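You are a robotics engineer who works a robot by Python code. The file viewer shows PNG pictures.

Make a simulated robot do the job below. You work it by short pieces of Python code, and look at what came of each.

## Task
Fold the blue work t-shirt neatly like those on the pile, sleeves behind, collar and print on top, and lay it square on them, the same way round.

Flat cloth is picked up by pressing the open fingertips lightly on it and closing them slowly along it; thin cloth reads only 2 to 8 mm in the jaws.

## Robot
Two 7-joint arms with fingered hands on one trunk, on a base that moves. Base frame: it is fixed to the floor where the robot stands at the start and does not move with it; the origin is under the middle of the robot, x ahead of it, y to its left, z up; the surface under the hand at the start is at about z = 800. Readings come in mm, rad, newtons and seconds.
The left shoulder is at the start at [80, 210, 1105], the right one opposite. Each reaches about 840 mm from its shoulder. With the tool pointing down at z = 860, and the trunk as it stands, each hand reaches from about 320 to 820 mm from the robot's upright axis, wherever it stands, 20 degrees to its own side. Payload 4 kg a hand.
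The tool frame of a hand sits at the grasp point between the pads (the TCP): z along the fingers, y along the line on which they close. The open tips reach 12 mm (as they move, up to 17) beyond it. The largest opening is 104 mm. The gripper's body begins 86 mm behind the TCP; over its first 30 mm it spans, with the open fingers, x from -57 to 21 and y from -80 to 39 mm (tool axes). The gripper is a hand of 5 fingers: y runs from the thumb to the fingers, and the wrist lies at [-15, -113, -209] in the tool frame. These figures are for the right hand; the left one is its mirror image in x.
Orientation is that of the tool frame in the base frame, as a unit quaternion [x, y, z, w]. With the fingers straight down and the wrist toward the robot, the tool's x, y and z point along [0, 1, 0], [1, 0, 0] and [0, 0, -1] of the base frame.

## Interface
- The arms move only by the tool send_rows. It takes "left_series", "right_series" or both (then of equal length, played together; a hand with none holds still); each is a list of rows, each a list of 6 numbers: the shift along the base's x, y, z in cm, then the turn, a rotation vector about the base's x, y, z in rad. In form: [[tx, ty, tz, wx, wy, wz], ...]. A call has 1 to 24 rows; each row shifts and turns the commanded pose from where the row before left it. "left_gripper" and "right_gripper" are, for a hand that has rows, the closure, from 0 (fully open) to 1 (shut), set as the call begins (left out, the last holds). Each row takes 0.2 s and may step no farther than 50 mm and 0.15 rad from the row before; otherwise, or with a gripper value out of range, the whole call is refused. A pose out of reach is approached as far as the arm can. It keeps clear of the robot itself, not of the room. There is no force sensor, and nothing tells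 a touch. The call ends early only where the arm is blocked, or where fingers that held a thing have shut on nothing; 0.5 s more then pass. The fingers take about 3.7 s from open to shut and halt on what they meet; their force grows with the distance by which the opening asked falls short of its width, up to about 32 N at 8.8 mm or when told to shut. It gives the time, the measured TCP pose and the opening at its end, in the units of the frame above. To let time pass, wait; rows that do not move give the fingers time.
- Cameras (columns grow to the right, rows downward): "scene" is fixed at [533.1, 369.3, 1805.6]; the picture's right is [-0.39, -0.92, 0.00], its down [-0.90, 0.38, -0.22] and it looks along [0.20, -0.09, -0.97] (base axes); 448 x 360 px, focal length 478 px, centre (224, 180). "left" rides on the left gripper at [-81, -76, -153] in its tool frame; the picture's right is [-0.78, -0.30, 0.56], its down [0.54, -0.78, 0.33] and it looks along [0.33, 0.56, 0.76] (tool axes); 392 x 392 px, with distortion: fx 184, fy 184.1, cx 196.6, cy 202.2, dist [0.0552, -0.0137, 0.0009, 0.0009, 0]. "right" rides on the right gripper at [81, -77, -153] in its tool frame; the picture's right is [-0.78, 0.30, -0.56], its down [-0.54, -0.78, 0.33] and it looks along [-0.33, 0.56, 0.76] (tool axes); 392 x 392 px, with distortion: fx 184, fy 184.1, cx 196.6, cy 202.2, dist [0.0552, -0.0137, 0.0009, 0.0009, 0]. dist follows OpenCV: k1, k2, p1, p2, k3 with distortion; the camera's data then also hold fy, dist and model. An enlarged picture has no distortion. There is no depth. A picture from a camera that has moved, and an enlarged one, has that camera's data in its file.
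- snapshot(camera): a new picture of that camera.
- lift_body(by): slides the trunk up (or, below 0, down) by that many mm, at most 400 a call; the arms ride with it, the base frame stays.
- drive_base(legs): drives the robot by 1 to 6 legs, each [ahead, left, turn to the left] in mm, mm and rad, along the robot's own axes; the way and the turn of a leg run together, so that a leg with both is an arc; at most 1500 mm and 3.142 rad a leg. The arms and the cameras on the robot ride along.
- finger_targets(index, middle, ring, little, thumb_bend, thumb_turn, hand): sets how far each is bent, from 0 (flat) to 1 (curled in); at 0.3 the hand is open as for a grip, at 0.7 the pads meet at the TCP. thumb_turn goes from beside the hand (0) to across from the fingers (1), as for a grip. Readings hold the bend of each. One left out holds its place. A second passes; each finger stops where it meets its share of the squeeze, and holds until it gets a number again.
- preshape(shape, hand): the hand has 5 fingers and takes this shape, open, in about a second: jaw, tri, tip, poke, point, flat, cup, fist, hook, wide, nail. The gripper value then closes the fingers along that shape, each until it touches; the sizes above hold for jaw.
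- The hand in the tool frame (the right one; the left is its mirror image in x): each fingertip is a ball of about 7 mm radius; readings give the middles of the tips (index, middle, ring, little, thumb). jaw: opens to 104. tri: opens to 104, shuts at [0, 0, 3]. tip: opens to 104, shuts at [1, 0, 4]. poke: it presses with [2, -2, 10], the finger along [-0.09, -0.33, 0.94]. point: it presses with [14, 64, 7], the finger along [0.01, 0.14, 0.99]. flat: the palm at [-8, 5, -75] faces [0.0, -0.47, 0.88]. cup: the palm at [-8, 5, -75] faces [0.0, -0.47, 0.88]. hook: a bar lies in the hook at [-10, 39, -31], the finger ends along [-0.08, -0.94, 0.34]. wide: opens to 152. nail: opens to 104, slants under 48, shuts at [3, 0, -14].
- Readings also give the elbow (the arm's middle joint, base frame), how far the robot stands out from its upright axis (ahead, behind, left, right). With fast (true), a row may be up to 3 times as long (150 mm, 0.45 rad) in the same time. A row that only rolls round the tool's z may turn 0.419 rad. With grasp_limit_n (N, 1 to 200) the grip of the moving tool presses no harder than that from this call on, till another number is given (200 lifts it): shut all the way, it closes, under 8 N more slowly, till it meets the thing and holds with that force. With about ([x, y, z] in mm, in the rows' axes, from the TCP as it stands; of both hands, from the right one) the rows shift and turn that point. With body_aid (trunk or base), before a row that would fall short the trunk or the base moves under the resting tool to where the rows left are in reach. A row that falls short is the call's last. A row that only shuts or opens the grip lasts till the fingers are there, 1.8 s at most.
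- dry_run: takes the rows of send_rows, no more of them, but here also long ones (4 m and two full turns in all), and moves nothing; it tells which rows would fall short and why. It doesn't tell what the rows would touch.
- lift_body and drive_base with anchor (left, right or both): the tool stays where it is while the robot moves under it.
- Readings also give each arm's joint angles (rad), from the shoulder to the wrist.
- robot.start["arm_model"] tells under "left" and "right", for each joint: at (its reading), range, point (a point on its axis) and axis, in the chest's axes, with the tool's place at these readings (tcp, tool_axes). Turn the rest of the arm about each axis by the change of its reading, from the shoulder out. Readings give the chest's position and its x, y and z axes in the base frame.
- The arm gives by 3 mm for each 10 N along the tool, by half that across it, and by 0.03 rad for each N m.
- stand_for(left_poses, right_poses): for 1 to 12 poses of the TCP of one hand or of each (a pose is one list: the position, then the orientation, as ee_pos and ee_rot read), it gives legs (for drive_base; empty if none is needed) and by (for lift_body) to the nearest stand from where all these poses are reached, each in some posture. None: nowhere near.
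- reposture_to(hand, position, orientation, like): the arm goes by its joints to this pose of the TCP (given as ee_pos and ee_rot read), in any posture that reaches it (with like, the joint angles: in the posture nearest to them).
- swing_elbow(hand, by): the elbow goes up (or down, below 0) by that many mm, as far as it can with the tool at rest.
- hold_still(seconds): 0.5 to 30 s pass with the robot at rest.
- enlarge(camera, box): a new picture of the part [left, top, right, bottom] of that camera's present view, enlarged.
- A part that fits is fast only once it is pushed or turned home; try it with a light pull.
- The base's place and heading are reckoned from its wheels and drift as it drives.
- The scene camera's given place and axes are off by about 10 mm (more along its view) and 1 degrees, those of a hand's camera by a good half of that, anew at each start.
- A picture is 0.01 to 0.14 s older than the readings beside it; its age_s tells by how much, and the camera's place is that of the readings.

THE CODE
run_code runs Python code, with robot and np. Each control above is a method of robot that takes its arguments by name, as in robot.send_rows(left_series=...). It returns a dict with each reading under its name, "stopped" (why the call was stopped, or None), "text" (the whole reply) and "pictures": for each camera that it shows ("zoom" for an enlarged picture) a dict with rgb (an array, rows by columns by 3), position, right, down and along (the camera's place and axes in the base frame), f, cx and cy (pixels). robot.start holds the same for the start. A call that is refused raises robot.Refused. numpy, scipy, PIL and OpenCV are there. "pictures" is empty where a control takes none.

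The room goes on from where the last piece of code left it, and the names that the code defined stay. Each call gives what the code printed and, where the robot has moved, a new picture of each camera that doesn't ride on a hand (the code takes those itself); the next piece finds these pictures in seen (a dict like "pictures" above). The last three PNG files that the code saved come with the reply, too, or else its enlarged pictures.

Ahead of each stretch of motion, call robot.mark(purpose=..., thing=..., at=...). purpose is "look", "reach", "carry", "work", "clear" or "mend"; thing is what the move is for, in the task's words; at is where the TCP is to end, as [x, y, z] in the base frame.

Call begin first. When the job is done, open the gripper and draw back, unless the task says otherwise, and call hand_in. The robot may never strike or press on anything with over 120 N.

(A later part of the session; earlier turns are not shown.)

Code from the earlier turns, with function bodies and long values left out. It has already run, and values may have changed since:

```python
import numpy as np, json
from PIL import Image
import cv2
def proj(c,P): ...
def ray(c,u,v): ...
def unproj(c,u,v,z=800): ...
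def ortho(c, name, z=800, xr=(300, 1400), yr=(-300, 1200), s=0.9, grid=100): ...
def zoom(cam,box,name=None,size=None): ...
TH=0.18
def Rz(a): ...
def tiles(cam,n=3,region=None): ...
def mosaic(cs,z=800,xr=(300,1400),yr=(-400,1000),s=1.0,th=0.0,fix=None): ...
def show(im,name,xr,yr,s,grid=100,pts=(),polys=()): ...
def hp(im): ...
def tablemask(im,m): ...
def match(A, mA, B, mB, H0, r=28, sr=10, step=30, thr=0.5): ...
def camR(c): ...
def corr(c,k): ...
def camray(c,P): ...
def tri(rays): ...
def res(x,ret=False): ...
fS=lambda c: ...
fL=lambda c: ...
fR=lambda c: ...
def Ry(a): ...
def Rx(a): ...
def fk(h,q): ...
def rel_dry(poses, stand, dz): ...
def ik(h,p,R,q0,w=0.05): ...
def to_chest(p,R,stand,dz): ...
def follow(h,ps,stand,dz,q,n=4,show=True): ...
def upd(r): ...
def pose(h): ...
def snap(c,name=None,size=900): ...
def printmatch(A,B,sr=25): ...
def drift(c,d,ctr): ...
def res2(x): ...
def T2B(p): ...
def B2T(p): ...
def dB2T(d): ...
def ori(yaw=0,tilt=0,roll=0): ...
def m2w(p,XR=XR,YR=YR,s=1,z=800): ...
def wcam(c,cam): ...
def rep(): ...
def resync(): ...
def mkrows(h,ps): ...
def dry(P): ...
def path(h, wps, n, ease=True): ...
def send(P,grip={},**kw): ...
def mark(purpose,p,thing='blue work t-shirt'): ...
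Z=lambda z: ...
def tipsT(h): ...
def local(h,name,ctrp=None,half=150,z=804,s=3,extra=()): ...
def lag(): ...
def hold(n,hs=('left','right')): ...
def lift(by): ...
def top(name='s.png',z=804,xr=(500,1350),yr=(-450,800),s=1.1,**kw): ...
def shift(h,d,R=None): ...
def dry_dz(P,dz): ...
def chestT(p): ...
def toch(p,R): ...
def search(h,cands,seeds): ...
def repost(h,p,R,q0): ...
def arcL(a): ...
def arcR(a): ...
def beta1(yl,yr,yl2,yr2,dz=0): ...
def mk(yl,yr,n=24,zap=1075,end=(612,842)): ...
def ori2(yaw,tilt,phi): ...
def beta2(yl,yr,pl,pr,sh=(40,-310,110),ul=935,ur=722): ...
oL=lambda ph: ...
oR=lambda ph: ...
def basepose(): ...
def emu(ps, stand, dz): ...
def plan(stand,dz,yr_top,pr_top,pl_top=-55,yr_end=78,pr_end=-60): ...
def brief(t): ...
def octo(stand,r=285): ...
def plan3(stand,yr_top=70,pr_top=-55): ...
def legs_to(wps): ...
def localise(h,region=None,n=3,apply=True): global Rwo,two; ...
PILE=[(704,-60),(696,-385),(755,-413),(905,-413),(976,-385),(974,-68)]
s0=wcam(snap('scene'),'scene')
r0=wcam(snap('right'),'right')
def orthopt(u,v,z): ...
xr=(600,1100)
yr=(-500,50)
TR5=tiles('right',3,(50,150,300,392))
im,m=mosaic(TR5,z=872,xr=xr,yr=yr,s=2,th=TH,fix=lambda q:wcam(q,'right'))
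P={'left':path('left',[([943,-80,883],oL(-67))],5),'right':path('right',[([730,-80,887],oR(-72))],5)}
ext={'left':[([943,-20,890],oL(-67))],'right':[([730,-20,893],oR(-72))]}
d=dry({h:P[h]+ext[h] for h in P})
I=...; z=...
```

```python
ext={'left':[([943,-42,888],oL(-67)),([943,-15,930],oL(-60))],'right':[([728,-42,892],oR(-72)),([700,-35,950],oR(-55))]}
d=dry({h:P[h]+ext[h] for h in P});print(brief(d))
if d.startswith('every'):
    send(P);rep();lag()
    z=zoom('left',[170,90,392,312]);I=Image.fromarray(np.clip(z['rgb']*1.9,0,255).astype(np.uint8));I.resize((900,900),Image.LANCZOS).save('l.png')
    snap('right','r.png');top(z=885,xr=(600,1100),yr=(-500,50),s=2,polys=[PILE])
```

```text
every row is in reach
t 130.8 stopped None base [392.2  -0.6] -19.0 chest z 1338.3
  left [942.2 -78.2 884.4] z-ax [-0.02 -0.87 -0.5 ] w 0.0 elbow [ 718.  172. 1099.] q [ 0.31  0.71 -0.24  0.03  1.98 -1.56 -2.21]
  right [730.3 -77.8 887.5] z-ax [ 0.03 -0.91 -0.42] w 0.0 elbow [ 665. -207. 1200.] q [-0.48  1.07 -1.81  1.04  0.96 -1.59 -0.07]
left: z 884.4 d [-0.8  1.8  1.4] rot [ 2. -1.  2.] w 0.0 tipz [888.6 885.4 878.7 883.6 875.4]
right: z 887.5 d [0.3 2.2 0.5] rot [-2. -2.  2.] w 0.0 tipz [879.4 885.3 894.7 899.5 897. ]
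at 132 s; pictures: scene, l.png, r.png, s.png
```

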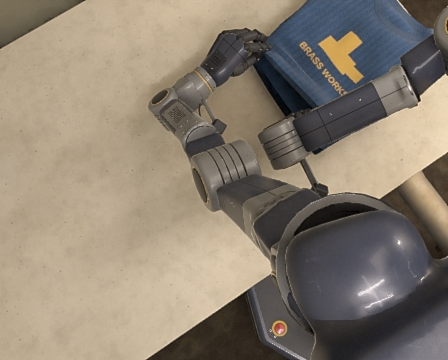

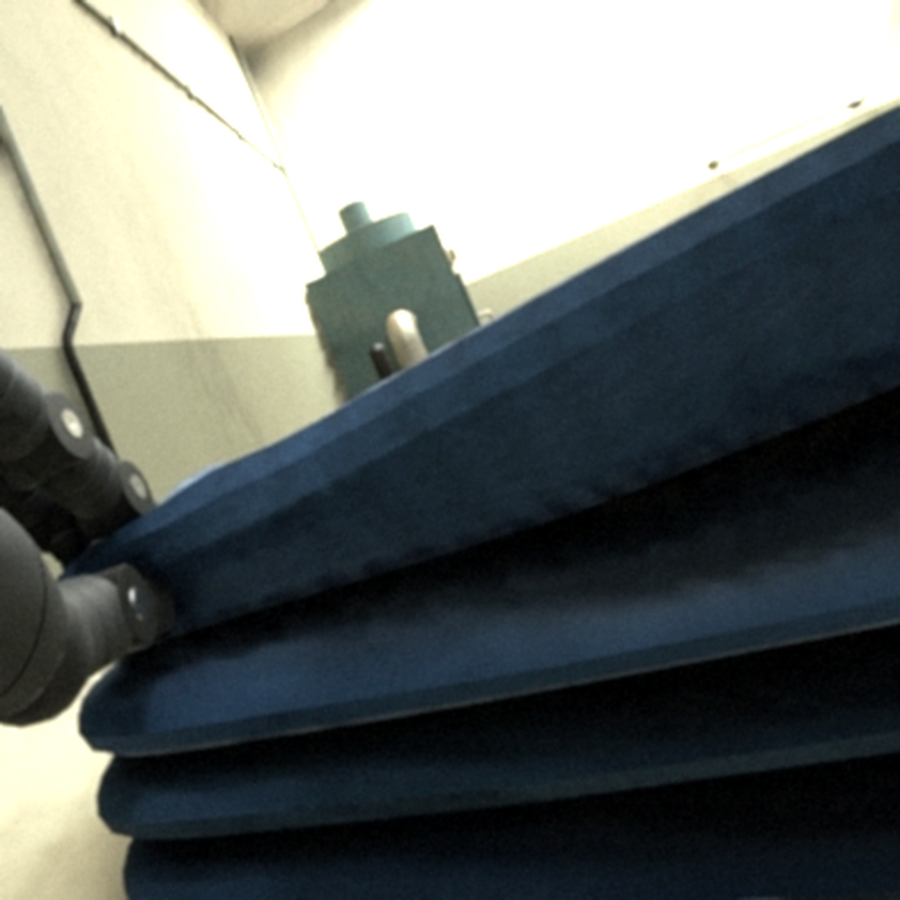

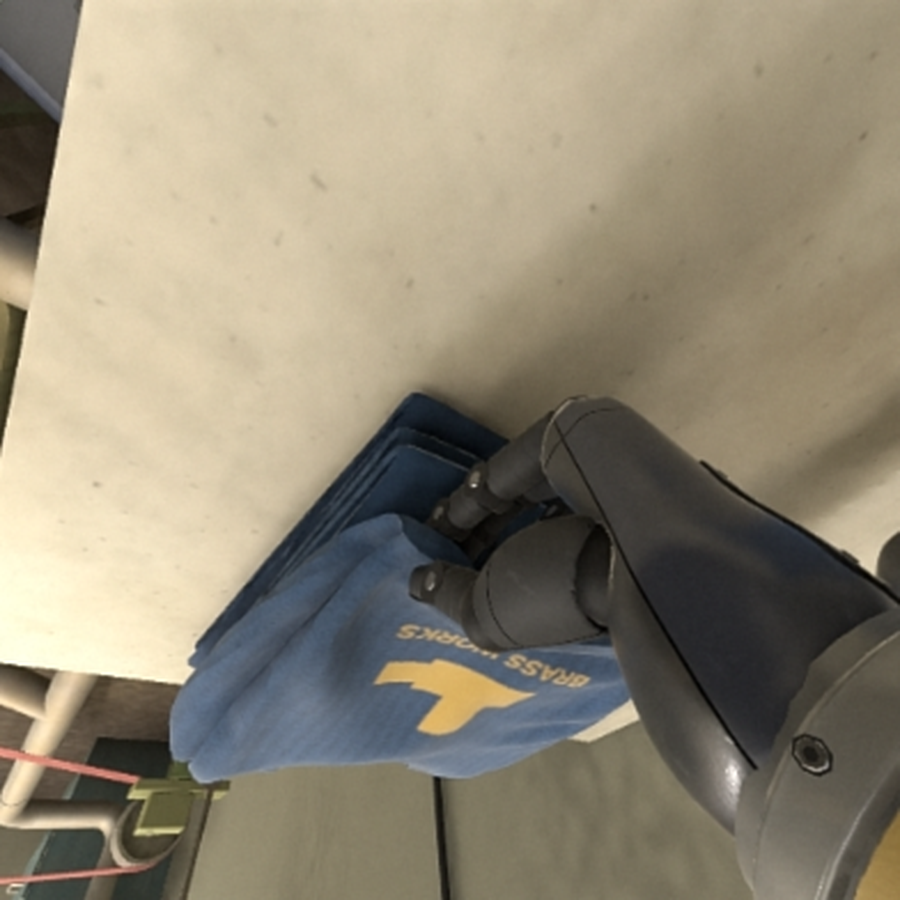

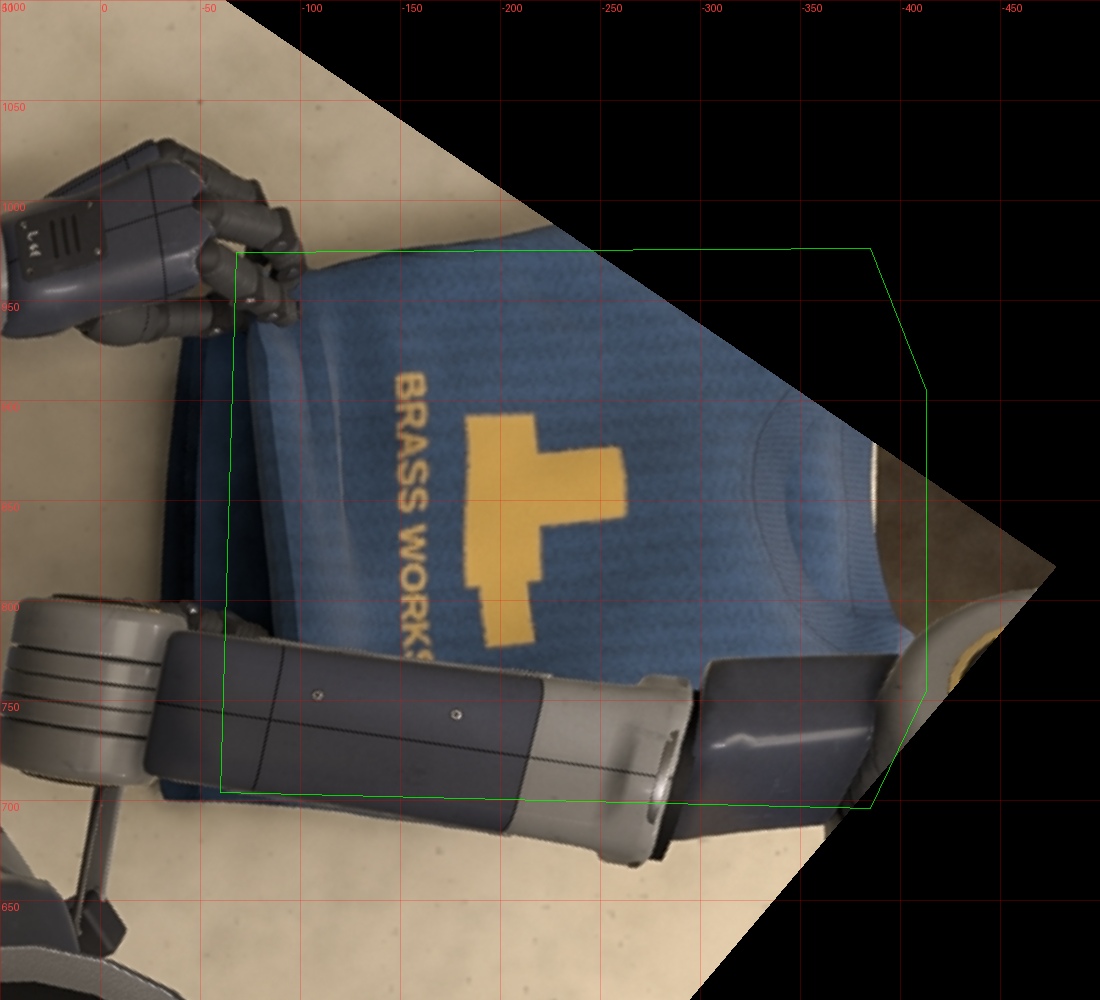

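```python
mark('clear',[943,-15,930],'folded t-shirt')
dl=((0,0),(0,0),(1,1),(5,2),(12,3),(22,4),(34,6),(46,12),(56,26),(64,46))
P={'left':[(np.array([943,-80+a,884+b]),oL(-67+0.15*b)) for a,b in dl],
   'right':[(np.array([730-0.5*b,-80+min(a,40),887+1.3*b]),oR(-72+0.35*b)) for a,b in dl]}
d=dry(P);print(brief(d))
if d.startswith('every'):
    send(P,grip={'left':0.7,'right':0.7});rep();lag()
    snap('left','l.png');snap('right','r.png');top(z=882,xr=(600,1100),yr=(-500,50),s=2,polys=[PILE])
```

```text
every row is in reach
t 134.4 stopped None base [392.2  -0.5] -18.9 chest z 1338.4
  left [942.8 -13.2 930.6] z-ax [-0.03 -0.8  -0.6 ] w 31.6 elbow [ 652.  217. 1065.] q [ 0.65  0.49 -0.41  0.71  1.8  -1.5  -1.79]
  right [707.4 -37.  947.7] z-ax [ 0.03 -0.76 -0.65] w 31.9 elbow [ 673. -251. 1219.] q [-0.32  1.15 -1.7   1.41  1.   -1.58  0.03]
left: z 930.6 d [-0.2  2.8  0.6] rot [-2.  2.  1.] w 31.6 tipz [947.9 944.2 943.7 949.3 910.1]
right: z 947.7 d [0.4 3.  0.9] rot [-2. -1.  2.] w 31.9 tipz [927.7 930.3 935.7 944.6 963.2]
at 134 s; pictures: scene, l.png, r.png, s.png
```

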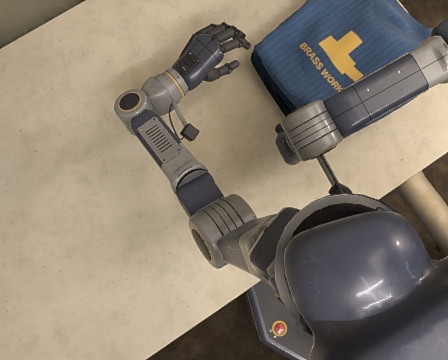

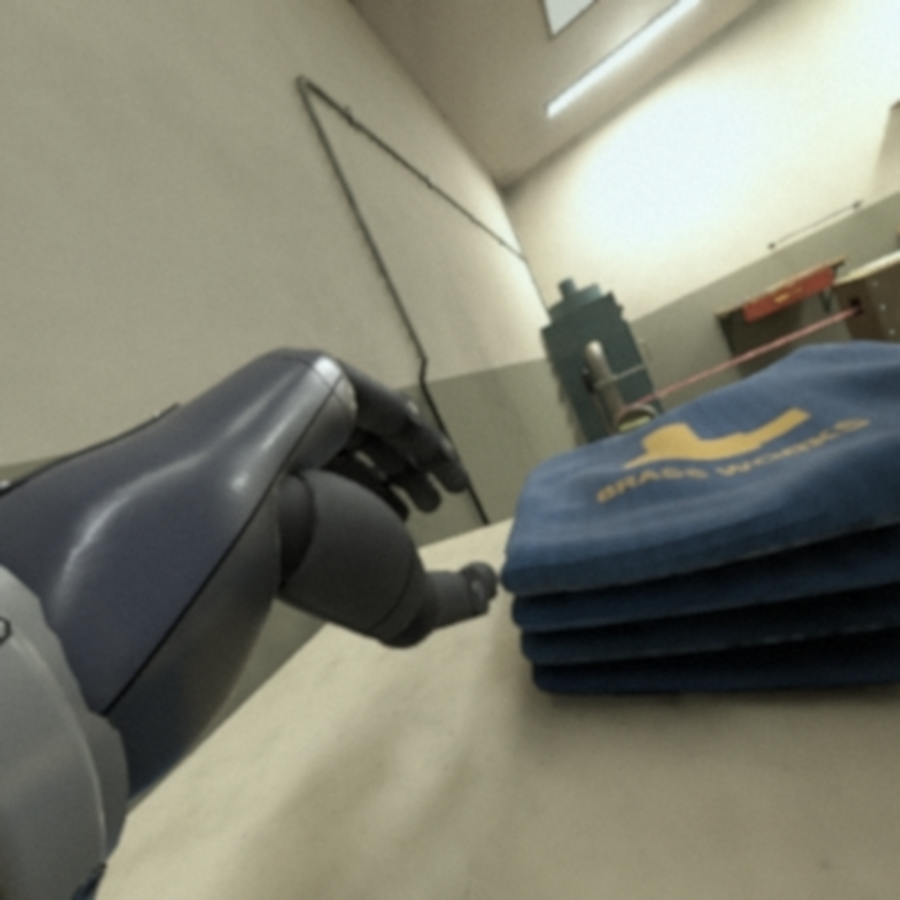

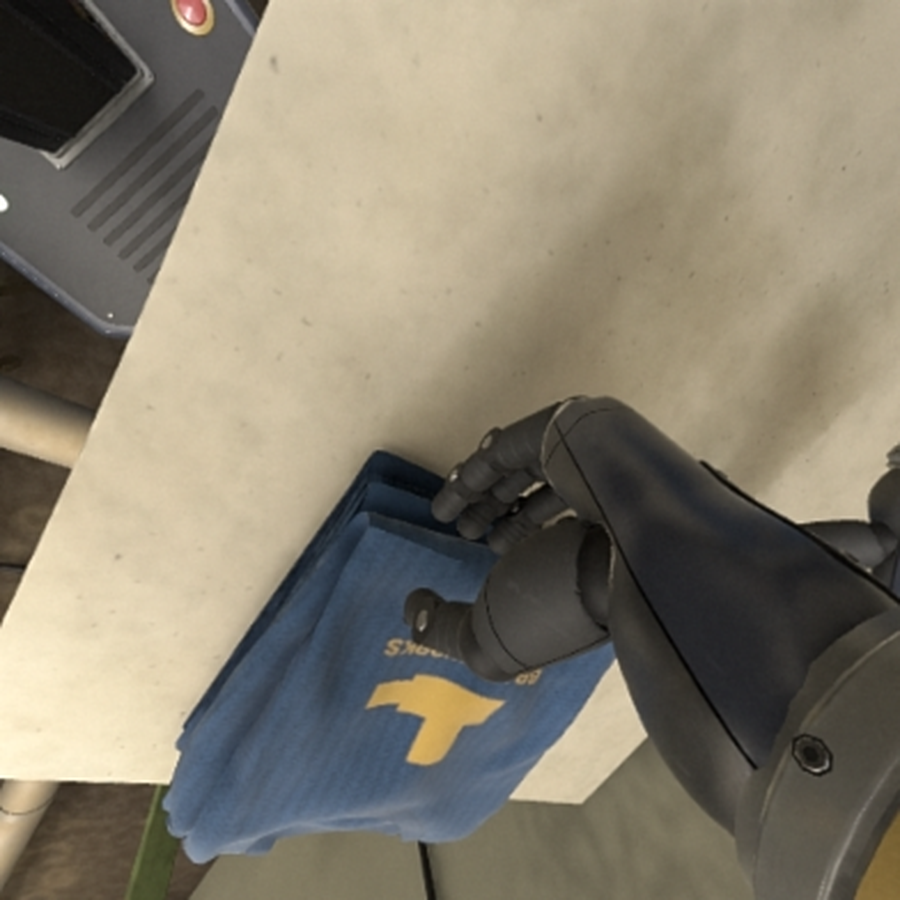

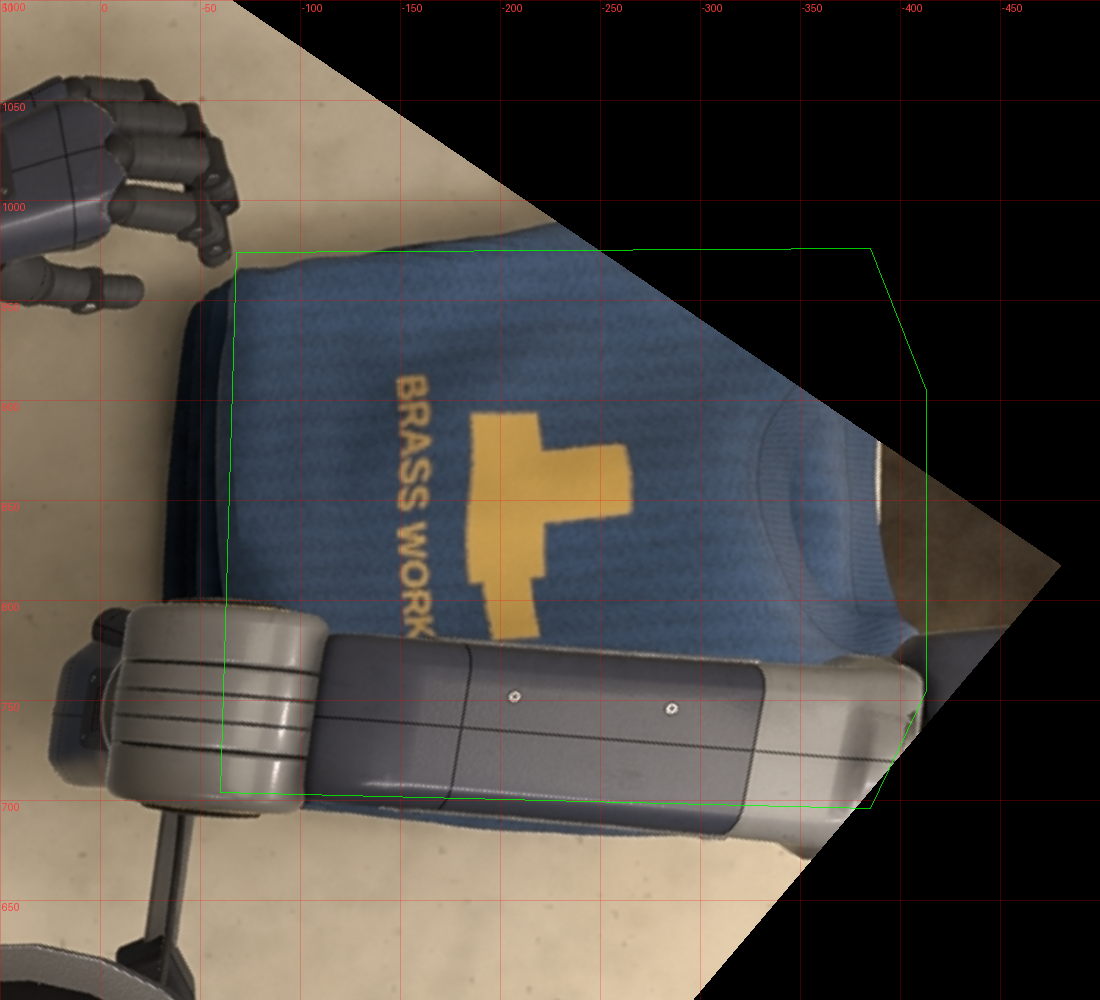

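```python
mark('clear',[900,170,1080],'folded t-shirt')
P={'left':path('left',[([930,70,1010],ori2(-65,0,-35)),([900,170,1080],ori2(-55,0,-10))],16),
   'right':path('right',[([690,-130,1060],ori2(50,7,-25)),([680,-340,1130],ori2(10,0,0))],16)}
d=dry(P);print(brief(d))
if d.startswith('every'):
    send(P,grip={'left':0,'right':0});rep()
    snap('right','r.png');z=zoom('scene',[240,0,448,170],'z.png',1200);top(z=878,xr=(600,1100),yr=(-500,50),s=2,polys=[PILE])
```

```text
every row is in reach
t 138.1 stopped None base [392.2  -0.6] -19.0 chest z 1338.1
  left [ 899.2  171.9 1080.6] z-ax [-0.   -0.18 -0.98] w 96.6 elbow [ 624.  273. 1069.] q [ 1.13  0.52 -0.48  1.78  1.07 -1.83 -0.74]
  right [ 679.6 -339.7 1130.1] z-ax [ 0.  0. -1.] w 95.5 elbow [ 321. -488. 1214.] q [ 1.45  1.16 -1.35  2.24  1.24 -1.35  0.18]
at 139 s; pictures: scene, r.png, z.png, s.png
```

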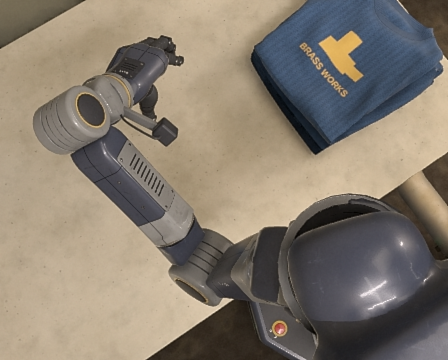

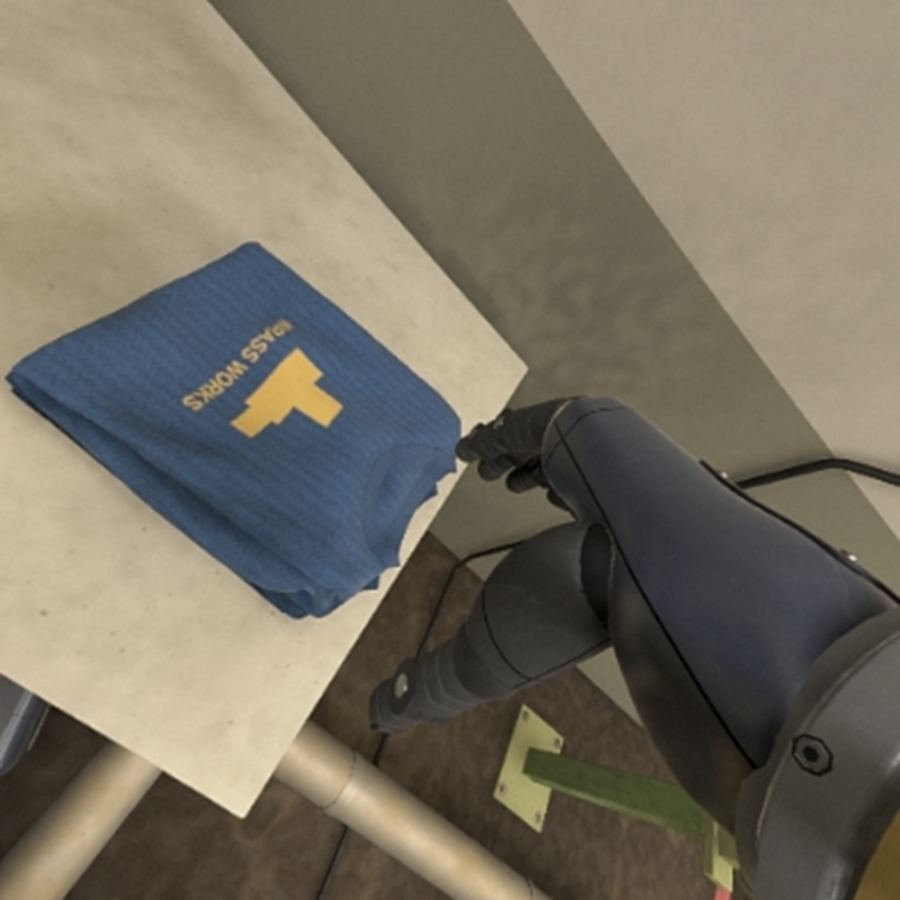

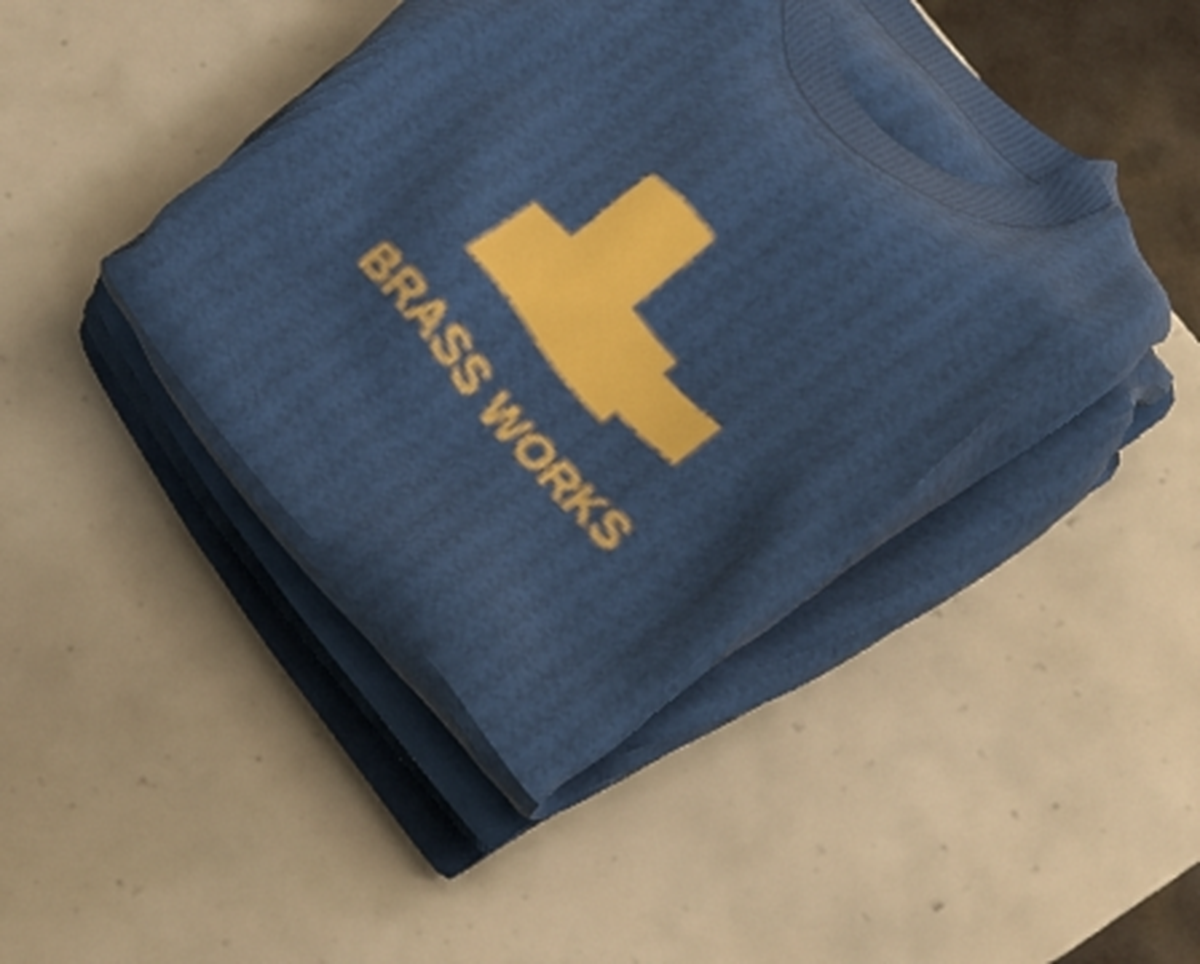

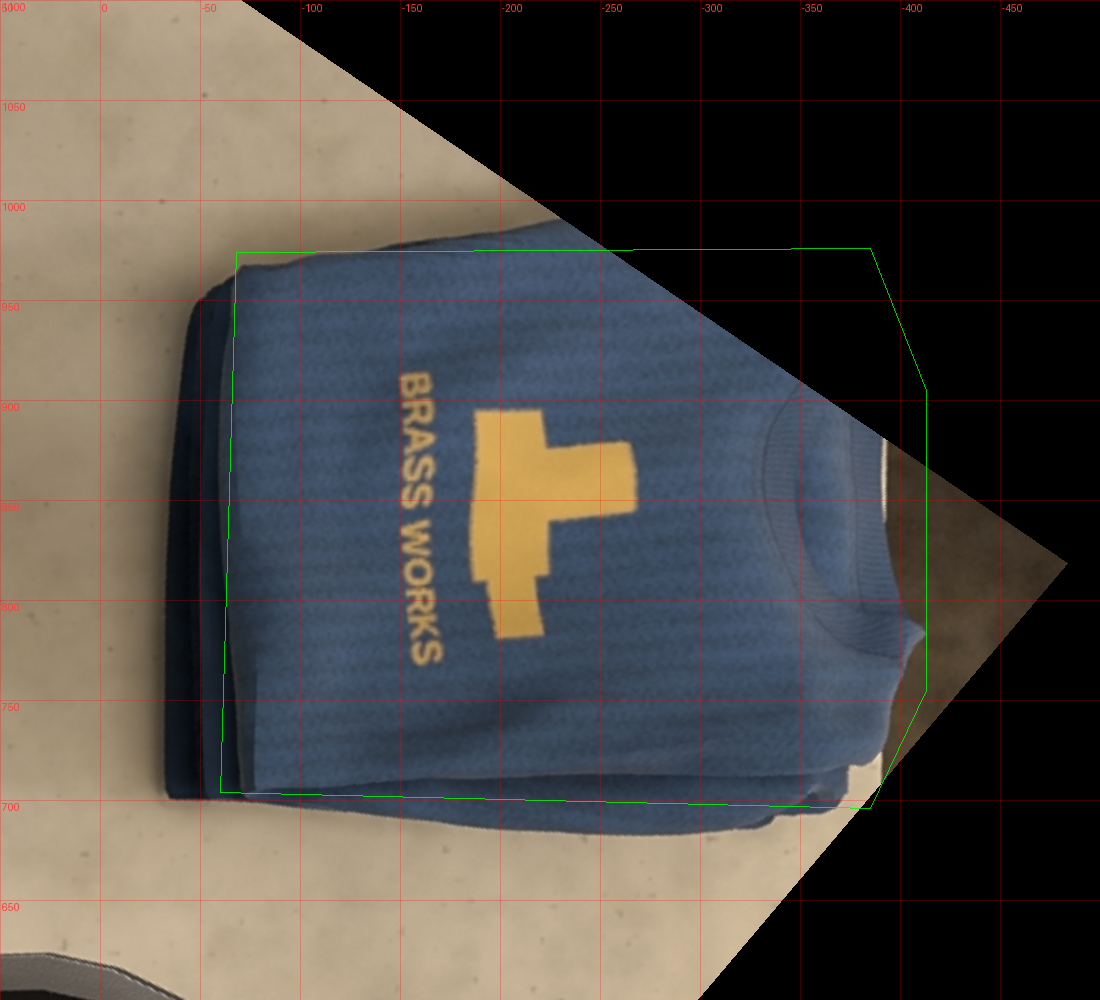

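```python
xr=(600,1100);yr=(-500,50)
TR6=tiles('right',3,(0,90,230,290))
im,m=mosaic(TR6,z=875,xr=xr,yr=yr,s=2,th=TH,fix=lambda q:wcam(q,'right'));show(im,'r.png',xr,yr,2,grid=50,polys=[PILE])
z=zoom('right',[0,90,215,290]);I=Image.fromarray(np.clip(z['rgb']*1.25,0,255).astype(np.uint8));I.resize((1100,1100),Image.LANCZOS).save('z.png')
snap('left','l.png');
```

```text
at 142 s; pictures: r.png, z.png, l.png
```

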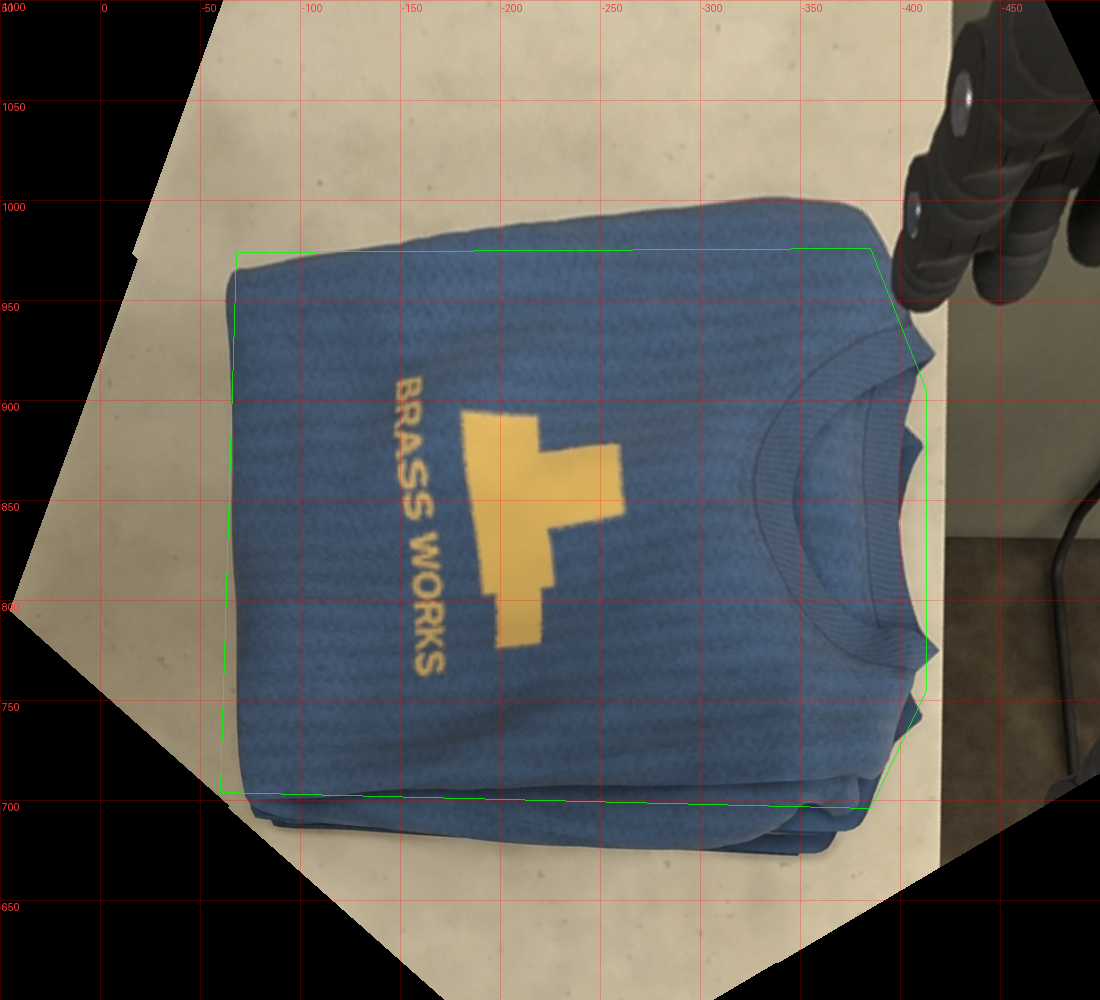

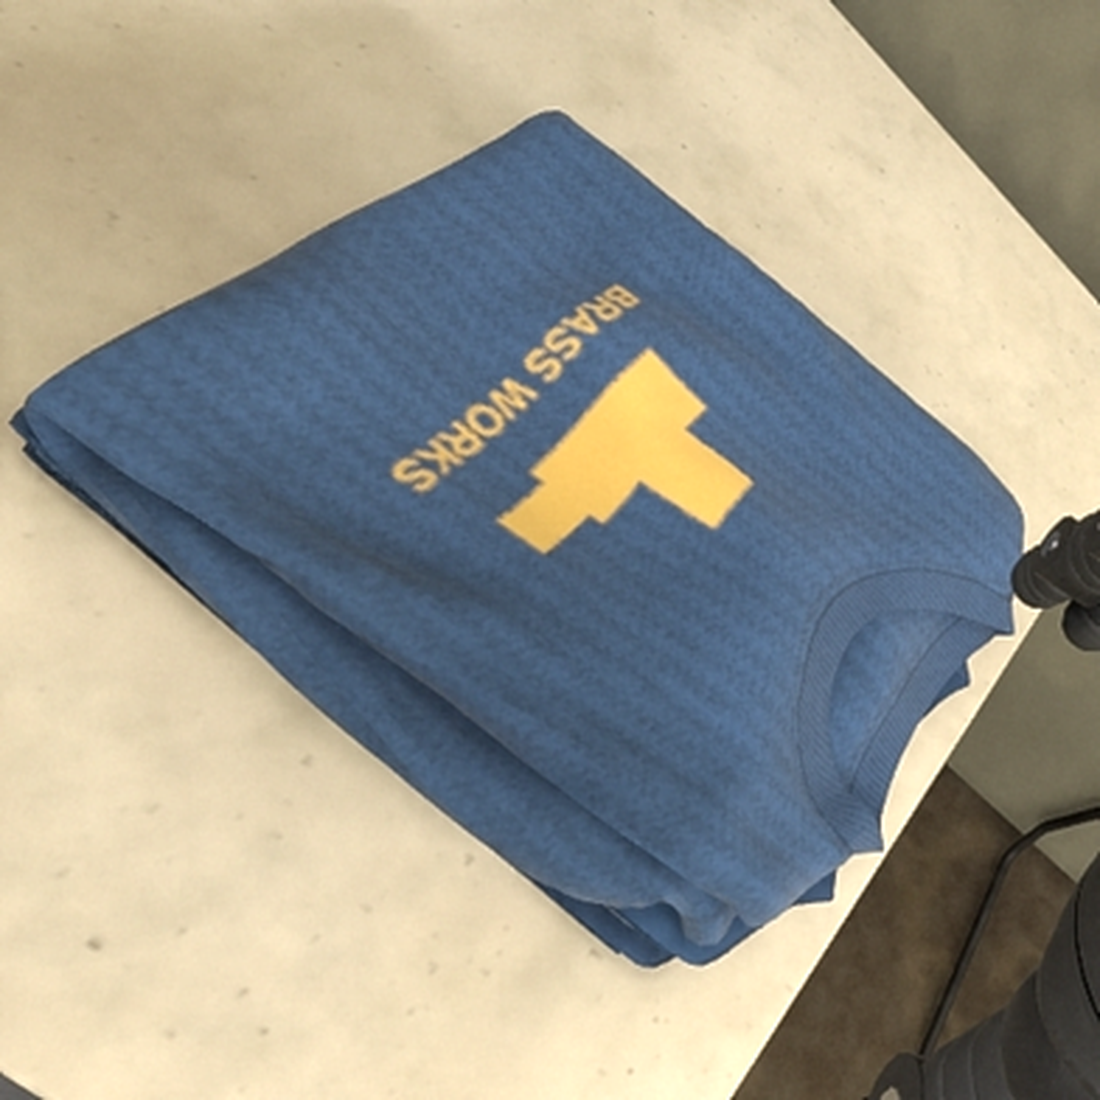

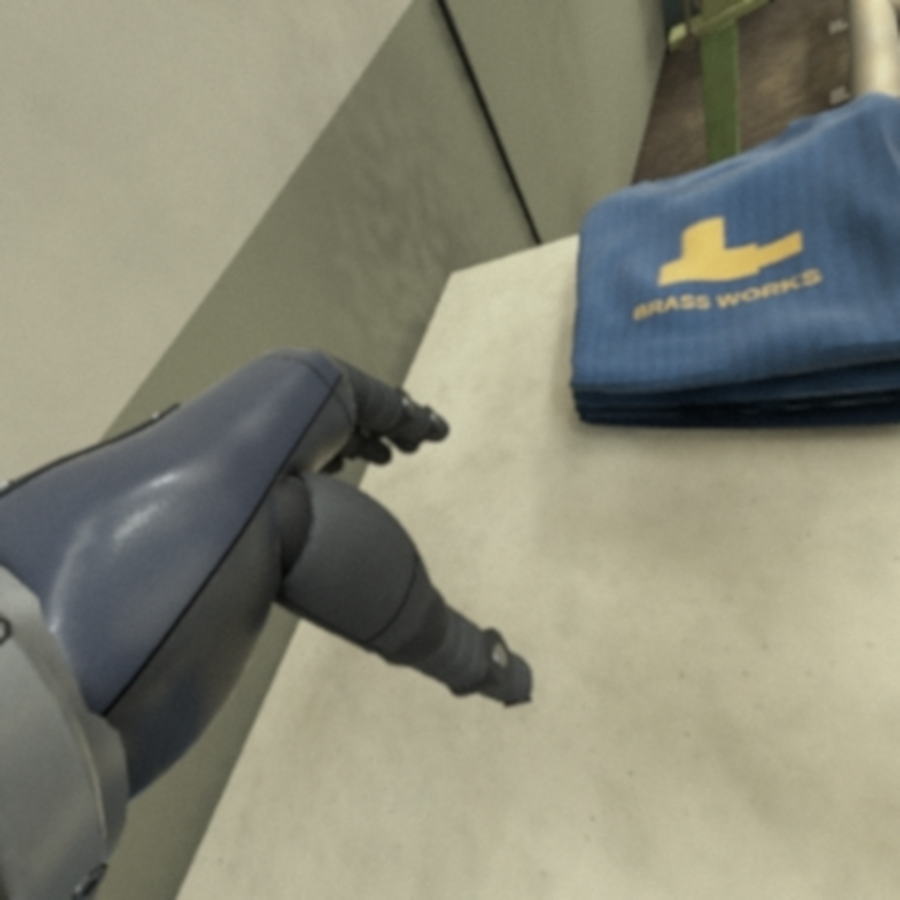

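```python
TS7=tiles('scene',4,(240,0,448,170));TR7=tiles('right',4,(0,90,215,290));TL7=tiles('left',5,(240,30,392,200))
xr=(650,1040);yr=(-450,-30);s=1.0
def hp2(im):
    g=np.log(cv2.cvtColor(im,cv2.COLOR_RGB2GRAY).astype(np.float32)+10);return cv2.GaussianBlur(g,(0,0),0.9)-cv2.GaussianBlur(g,(0,0),5)
def ncc(a,b,k=9):
    G=lambda x:cv2.GaussianBlur(x,(0,0),k);return G(a*b)/np.sqrt(G(a*a)*G(b*b)+1e-9)
Zs=np.arange(796,926,2.0);sc=[];ims=[]
cS=[wcam(c,'scene') for c in TS7];cR=[wcam(c,'right') for c in TR7];cL=[wcam(c,'left') for c in TL7]
for z in Zs:
    (a,ma),(b,mb),(c,mc)=[mosaic(T,z=z,xr=xr,yr=yr,s=s,th=TH) for T in (cS,cR,cL)]
    A,B,C=hp2(a),hp2(b),hp2(c)
    sc.append((ncc(A,B)*ma*mb+ncc(C,B)*mc*mb+ncc(A,C)*ma*mc)/np.maximum(1,(ma&mb).astype(int)+(mc&mb)+(ma&mc)));ims.append(b)
sc=np.array(sc);from scipy.ndimage import gaussian_filter1d
sc=gaussian_filter1d(sc,0.8,axis=0);Hm=Zs[sc.argmax(0)];Q=sc.max(0)
col=cv2.applyColorMap(np.uint8(np.clip((Hm-840)/80,0,1)*255),cv2.COLORMAP_JET)[...,::-1].copy();col[Q<0.2]=0
show(cv2.resize(col,None,fx=2,fy=2,interpolation=cv2.INTER_NEAREST),'h.png',xr,yr,2,grid=50,polys=[PILE])
for u in range(1000,670,-25): print(u,' '.join('%4d'%Hm[int(xr[1]-u),int(yr[1]-v)] if Q[int(xr[1]-u),int(yr[1]-v)]>0.2 else '   .' for v in range(-70,-420,-25)))
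```

```text
1000  908  910  872  874    .    .    .  920  884  884  834  832  800  796
975  898  874  874  874    .    .  888  888  886  884  882  834  838  830
950  820    .    .  826    .  868  868  836  802  890  888  864  864  830
925  864  866  862  818  894  892  894  864  862  910  886  868  896  868
900  860  866  860  814    .    .  816  890  888  870  870    .    .  900
875  860  864  862    .  884  884    .    .    .  878  882    .    .    .
850  892  864  858    .  880  880    .  888  888  880  874  880  872  846
825  860  866  860  808  868  870  874  870  870  878  878  818    .  846
800  860  872  864  808  868  870  872  872  870  876  822  820  812    .
775  862  874  906    .    .    .  922  924  872  876  878  824    .    .
750  844    .  848    .    .    .  918  916  918  876  880    .  854  912
725  842  850  858  868  880  838  840  836  834  840  860  860  910    .
700    .    .    .  922    .    .  820  822  824  840  924    .    .    .
675    .    .    .    .  796  796  796  796  796  798  796  796  858    .
at 144 s; pictures: h.png
```

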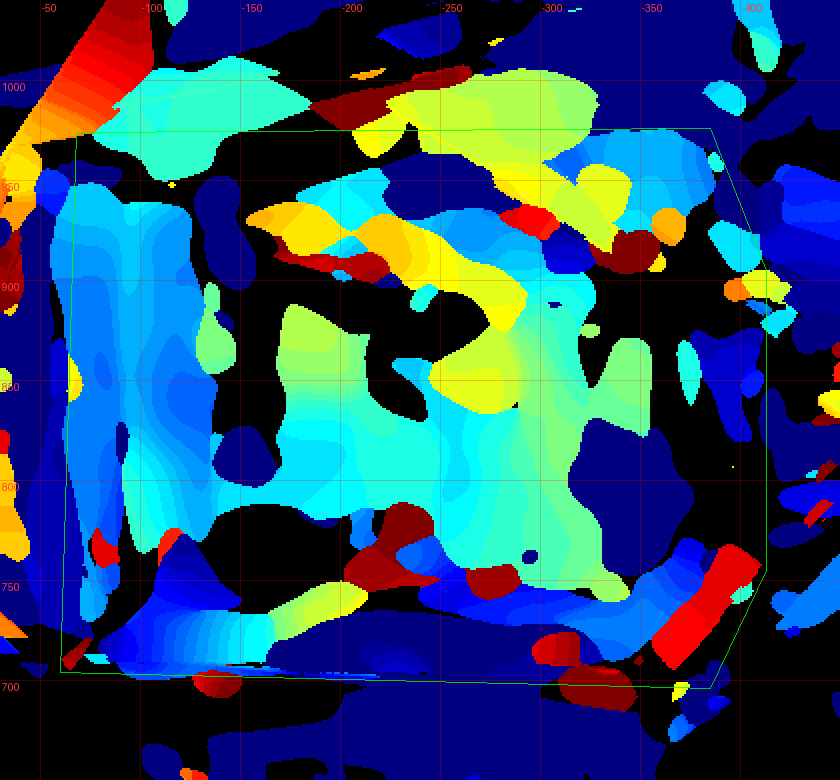

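```python
robot.mark(purpose='look',thing='far side of the folded t-shirt',at=[float(a) for a in T2B([1125,80,1060])])
P={'left':path('left',[([1125,80,1060],ori2(-72,0,-10))],9)}
d=dry(P);print(brief(d))
if d.startswith('every'):
    send(P);rep()
    c=wcam(snap('left','l.png'),'left');print(Rz(-TH)@c['position'])
    px=proj(c,np.array([Rz(TH)@np.array(p,float) for p in ([1030,-60,800],[1030,-430,800],[850,-60,880],[850,-430,900])]));print(px)
    x0,y0=np.maximum(px.min(0)-15,0).astype(int);x1,y1=np.minimum(px.max(0)+15,392).astype(int)
    z=zoom('left',[int(x0),int(y0),int(x1),int(y1)]);Image.fromarray(np.clip(z['rgb']*1.4,0,255).astype(np.uint8)).resize((1000,1000),Image.LANCZOS).save('z.png')
    xr=(600,1100);yr=(-500,50)
    im,m=mosaic(tiles('left',4,(220,20,392,200)),z=875,xr=xr,yr=yr,s=2,th=TH,fix=lambda q:wcam(q,'left'));show(np.clip(im*1.3,0,255).astype(np.uint8),'o.png',xr,yr,2,grid=50,polys=[PILE])
```

```text
every row is in reach
t 146.7 stopped None base [392.2  -0.6] -19.0 chest z 1338.1
  left [1125.    81.2 1061. ] z-ax [-0.   -0.17 -0.99] w 96.6 elbow [ 803.  234. 1214.] q [ 0.54  1.2  -0.44  0.46  1.2  -1.43 -1.28]
  right [ 680.4 -339.  1130.5] z-ax [-0. -0. -1.] w 95.5 elbow [ 322. -489. 1215.] q [ 1.45  1.16 -1.35  2.25  1.24 -1.36  0.19]
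[1026.3  157.5 1198.7]
[[306.1 206.3]
 [275.4 106.6]
 [457.7 142.3]
 [348.7  26.5]]
at 147 s; pictures: scene, l.png, z.png, o.png
```

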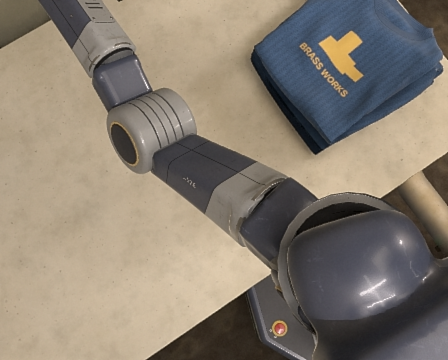

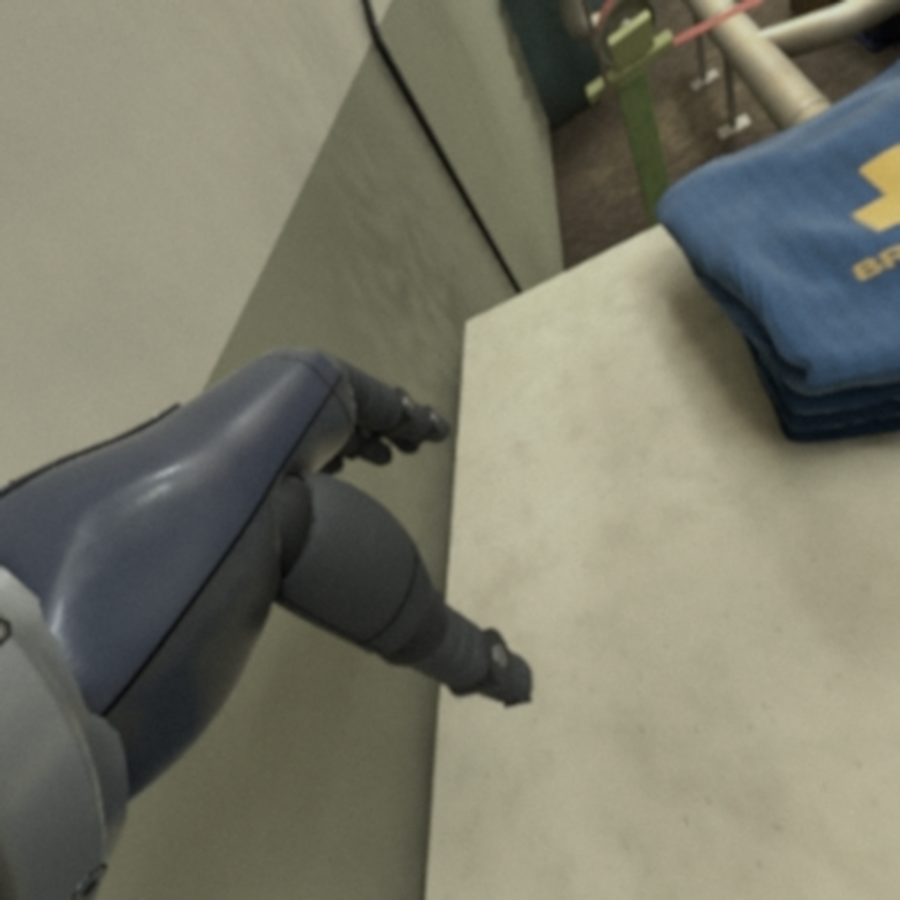

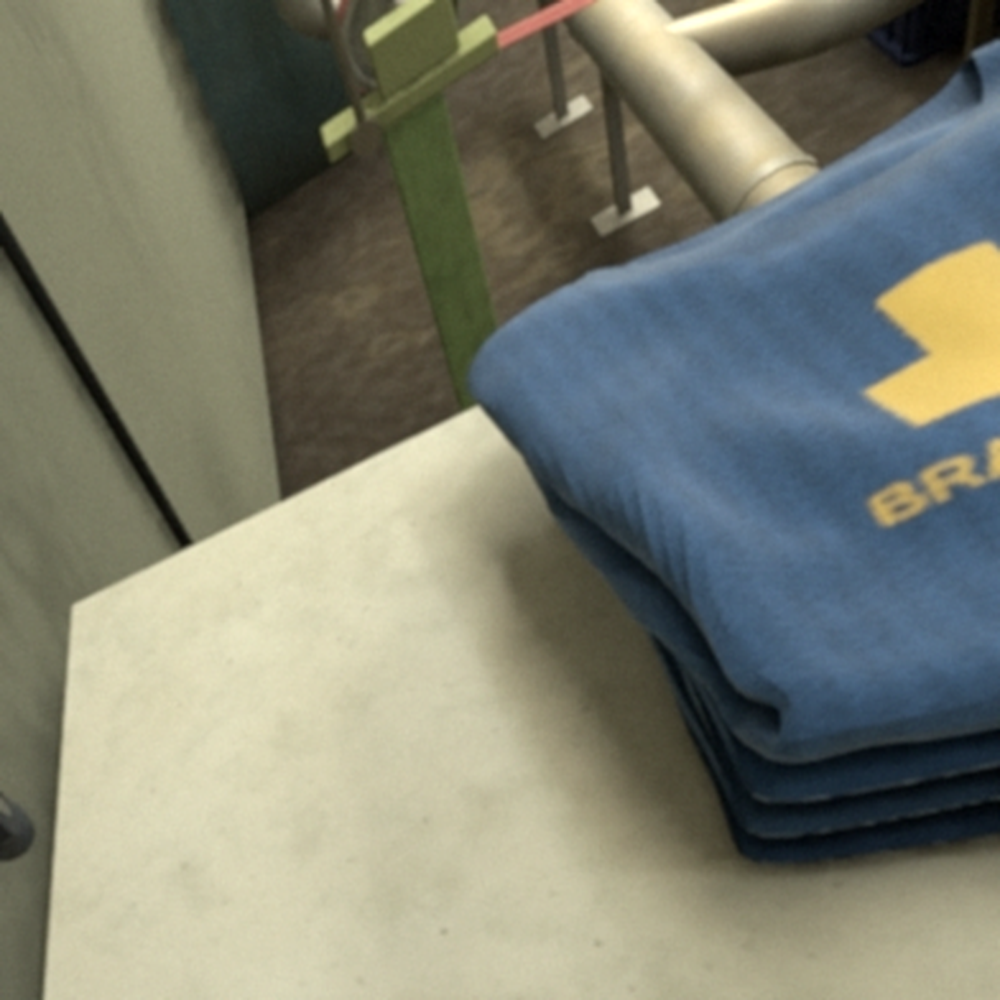

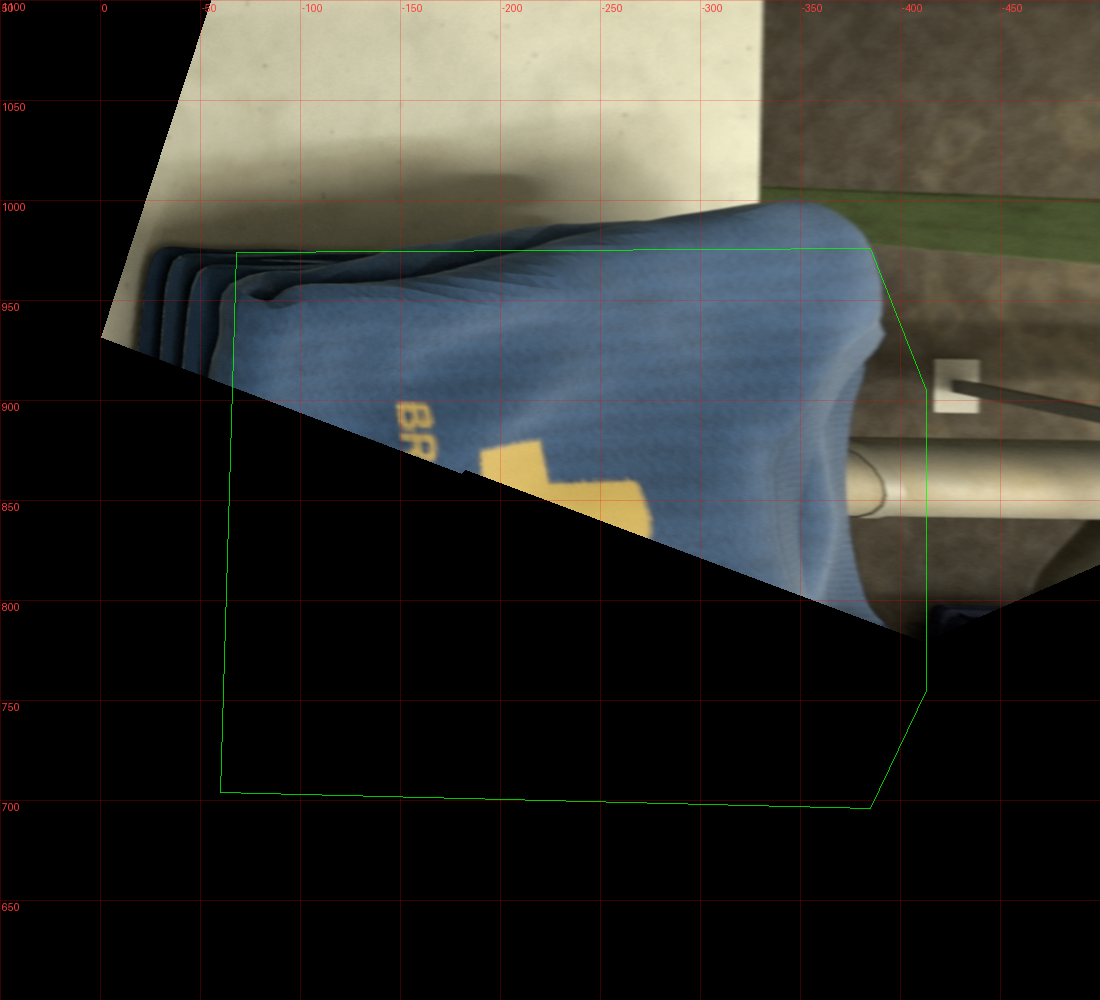

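Request:
hand_in()

```text
Handed in.
```

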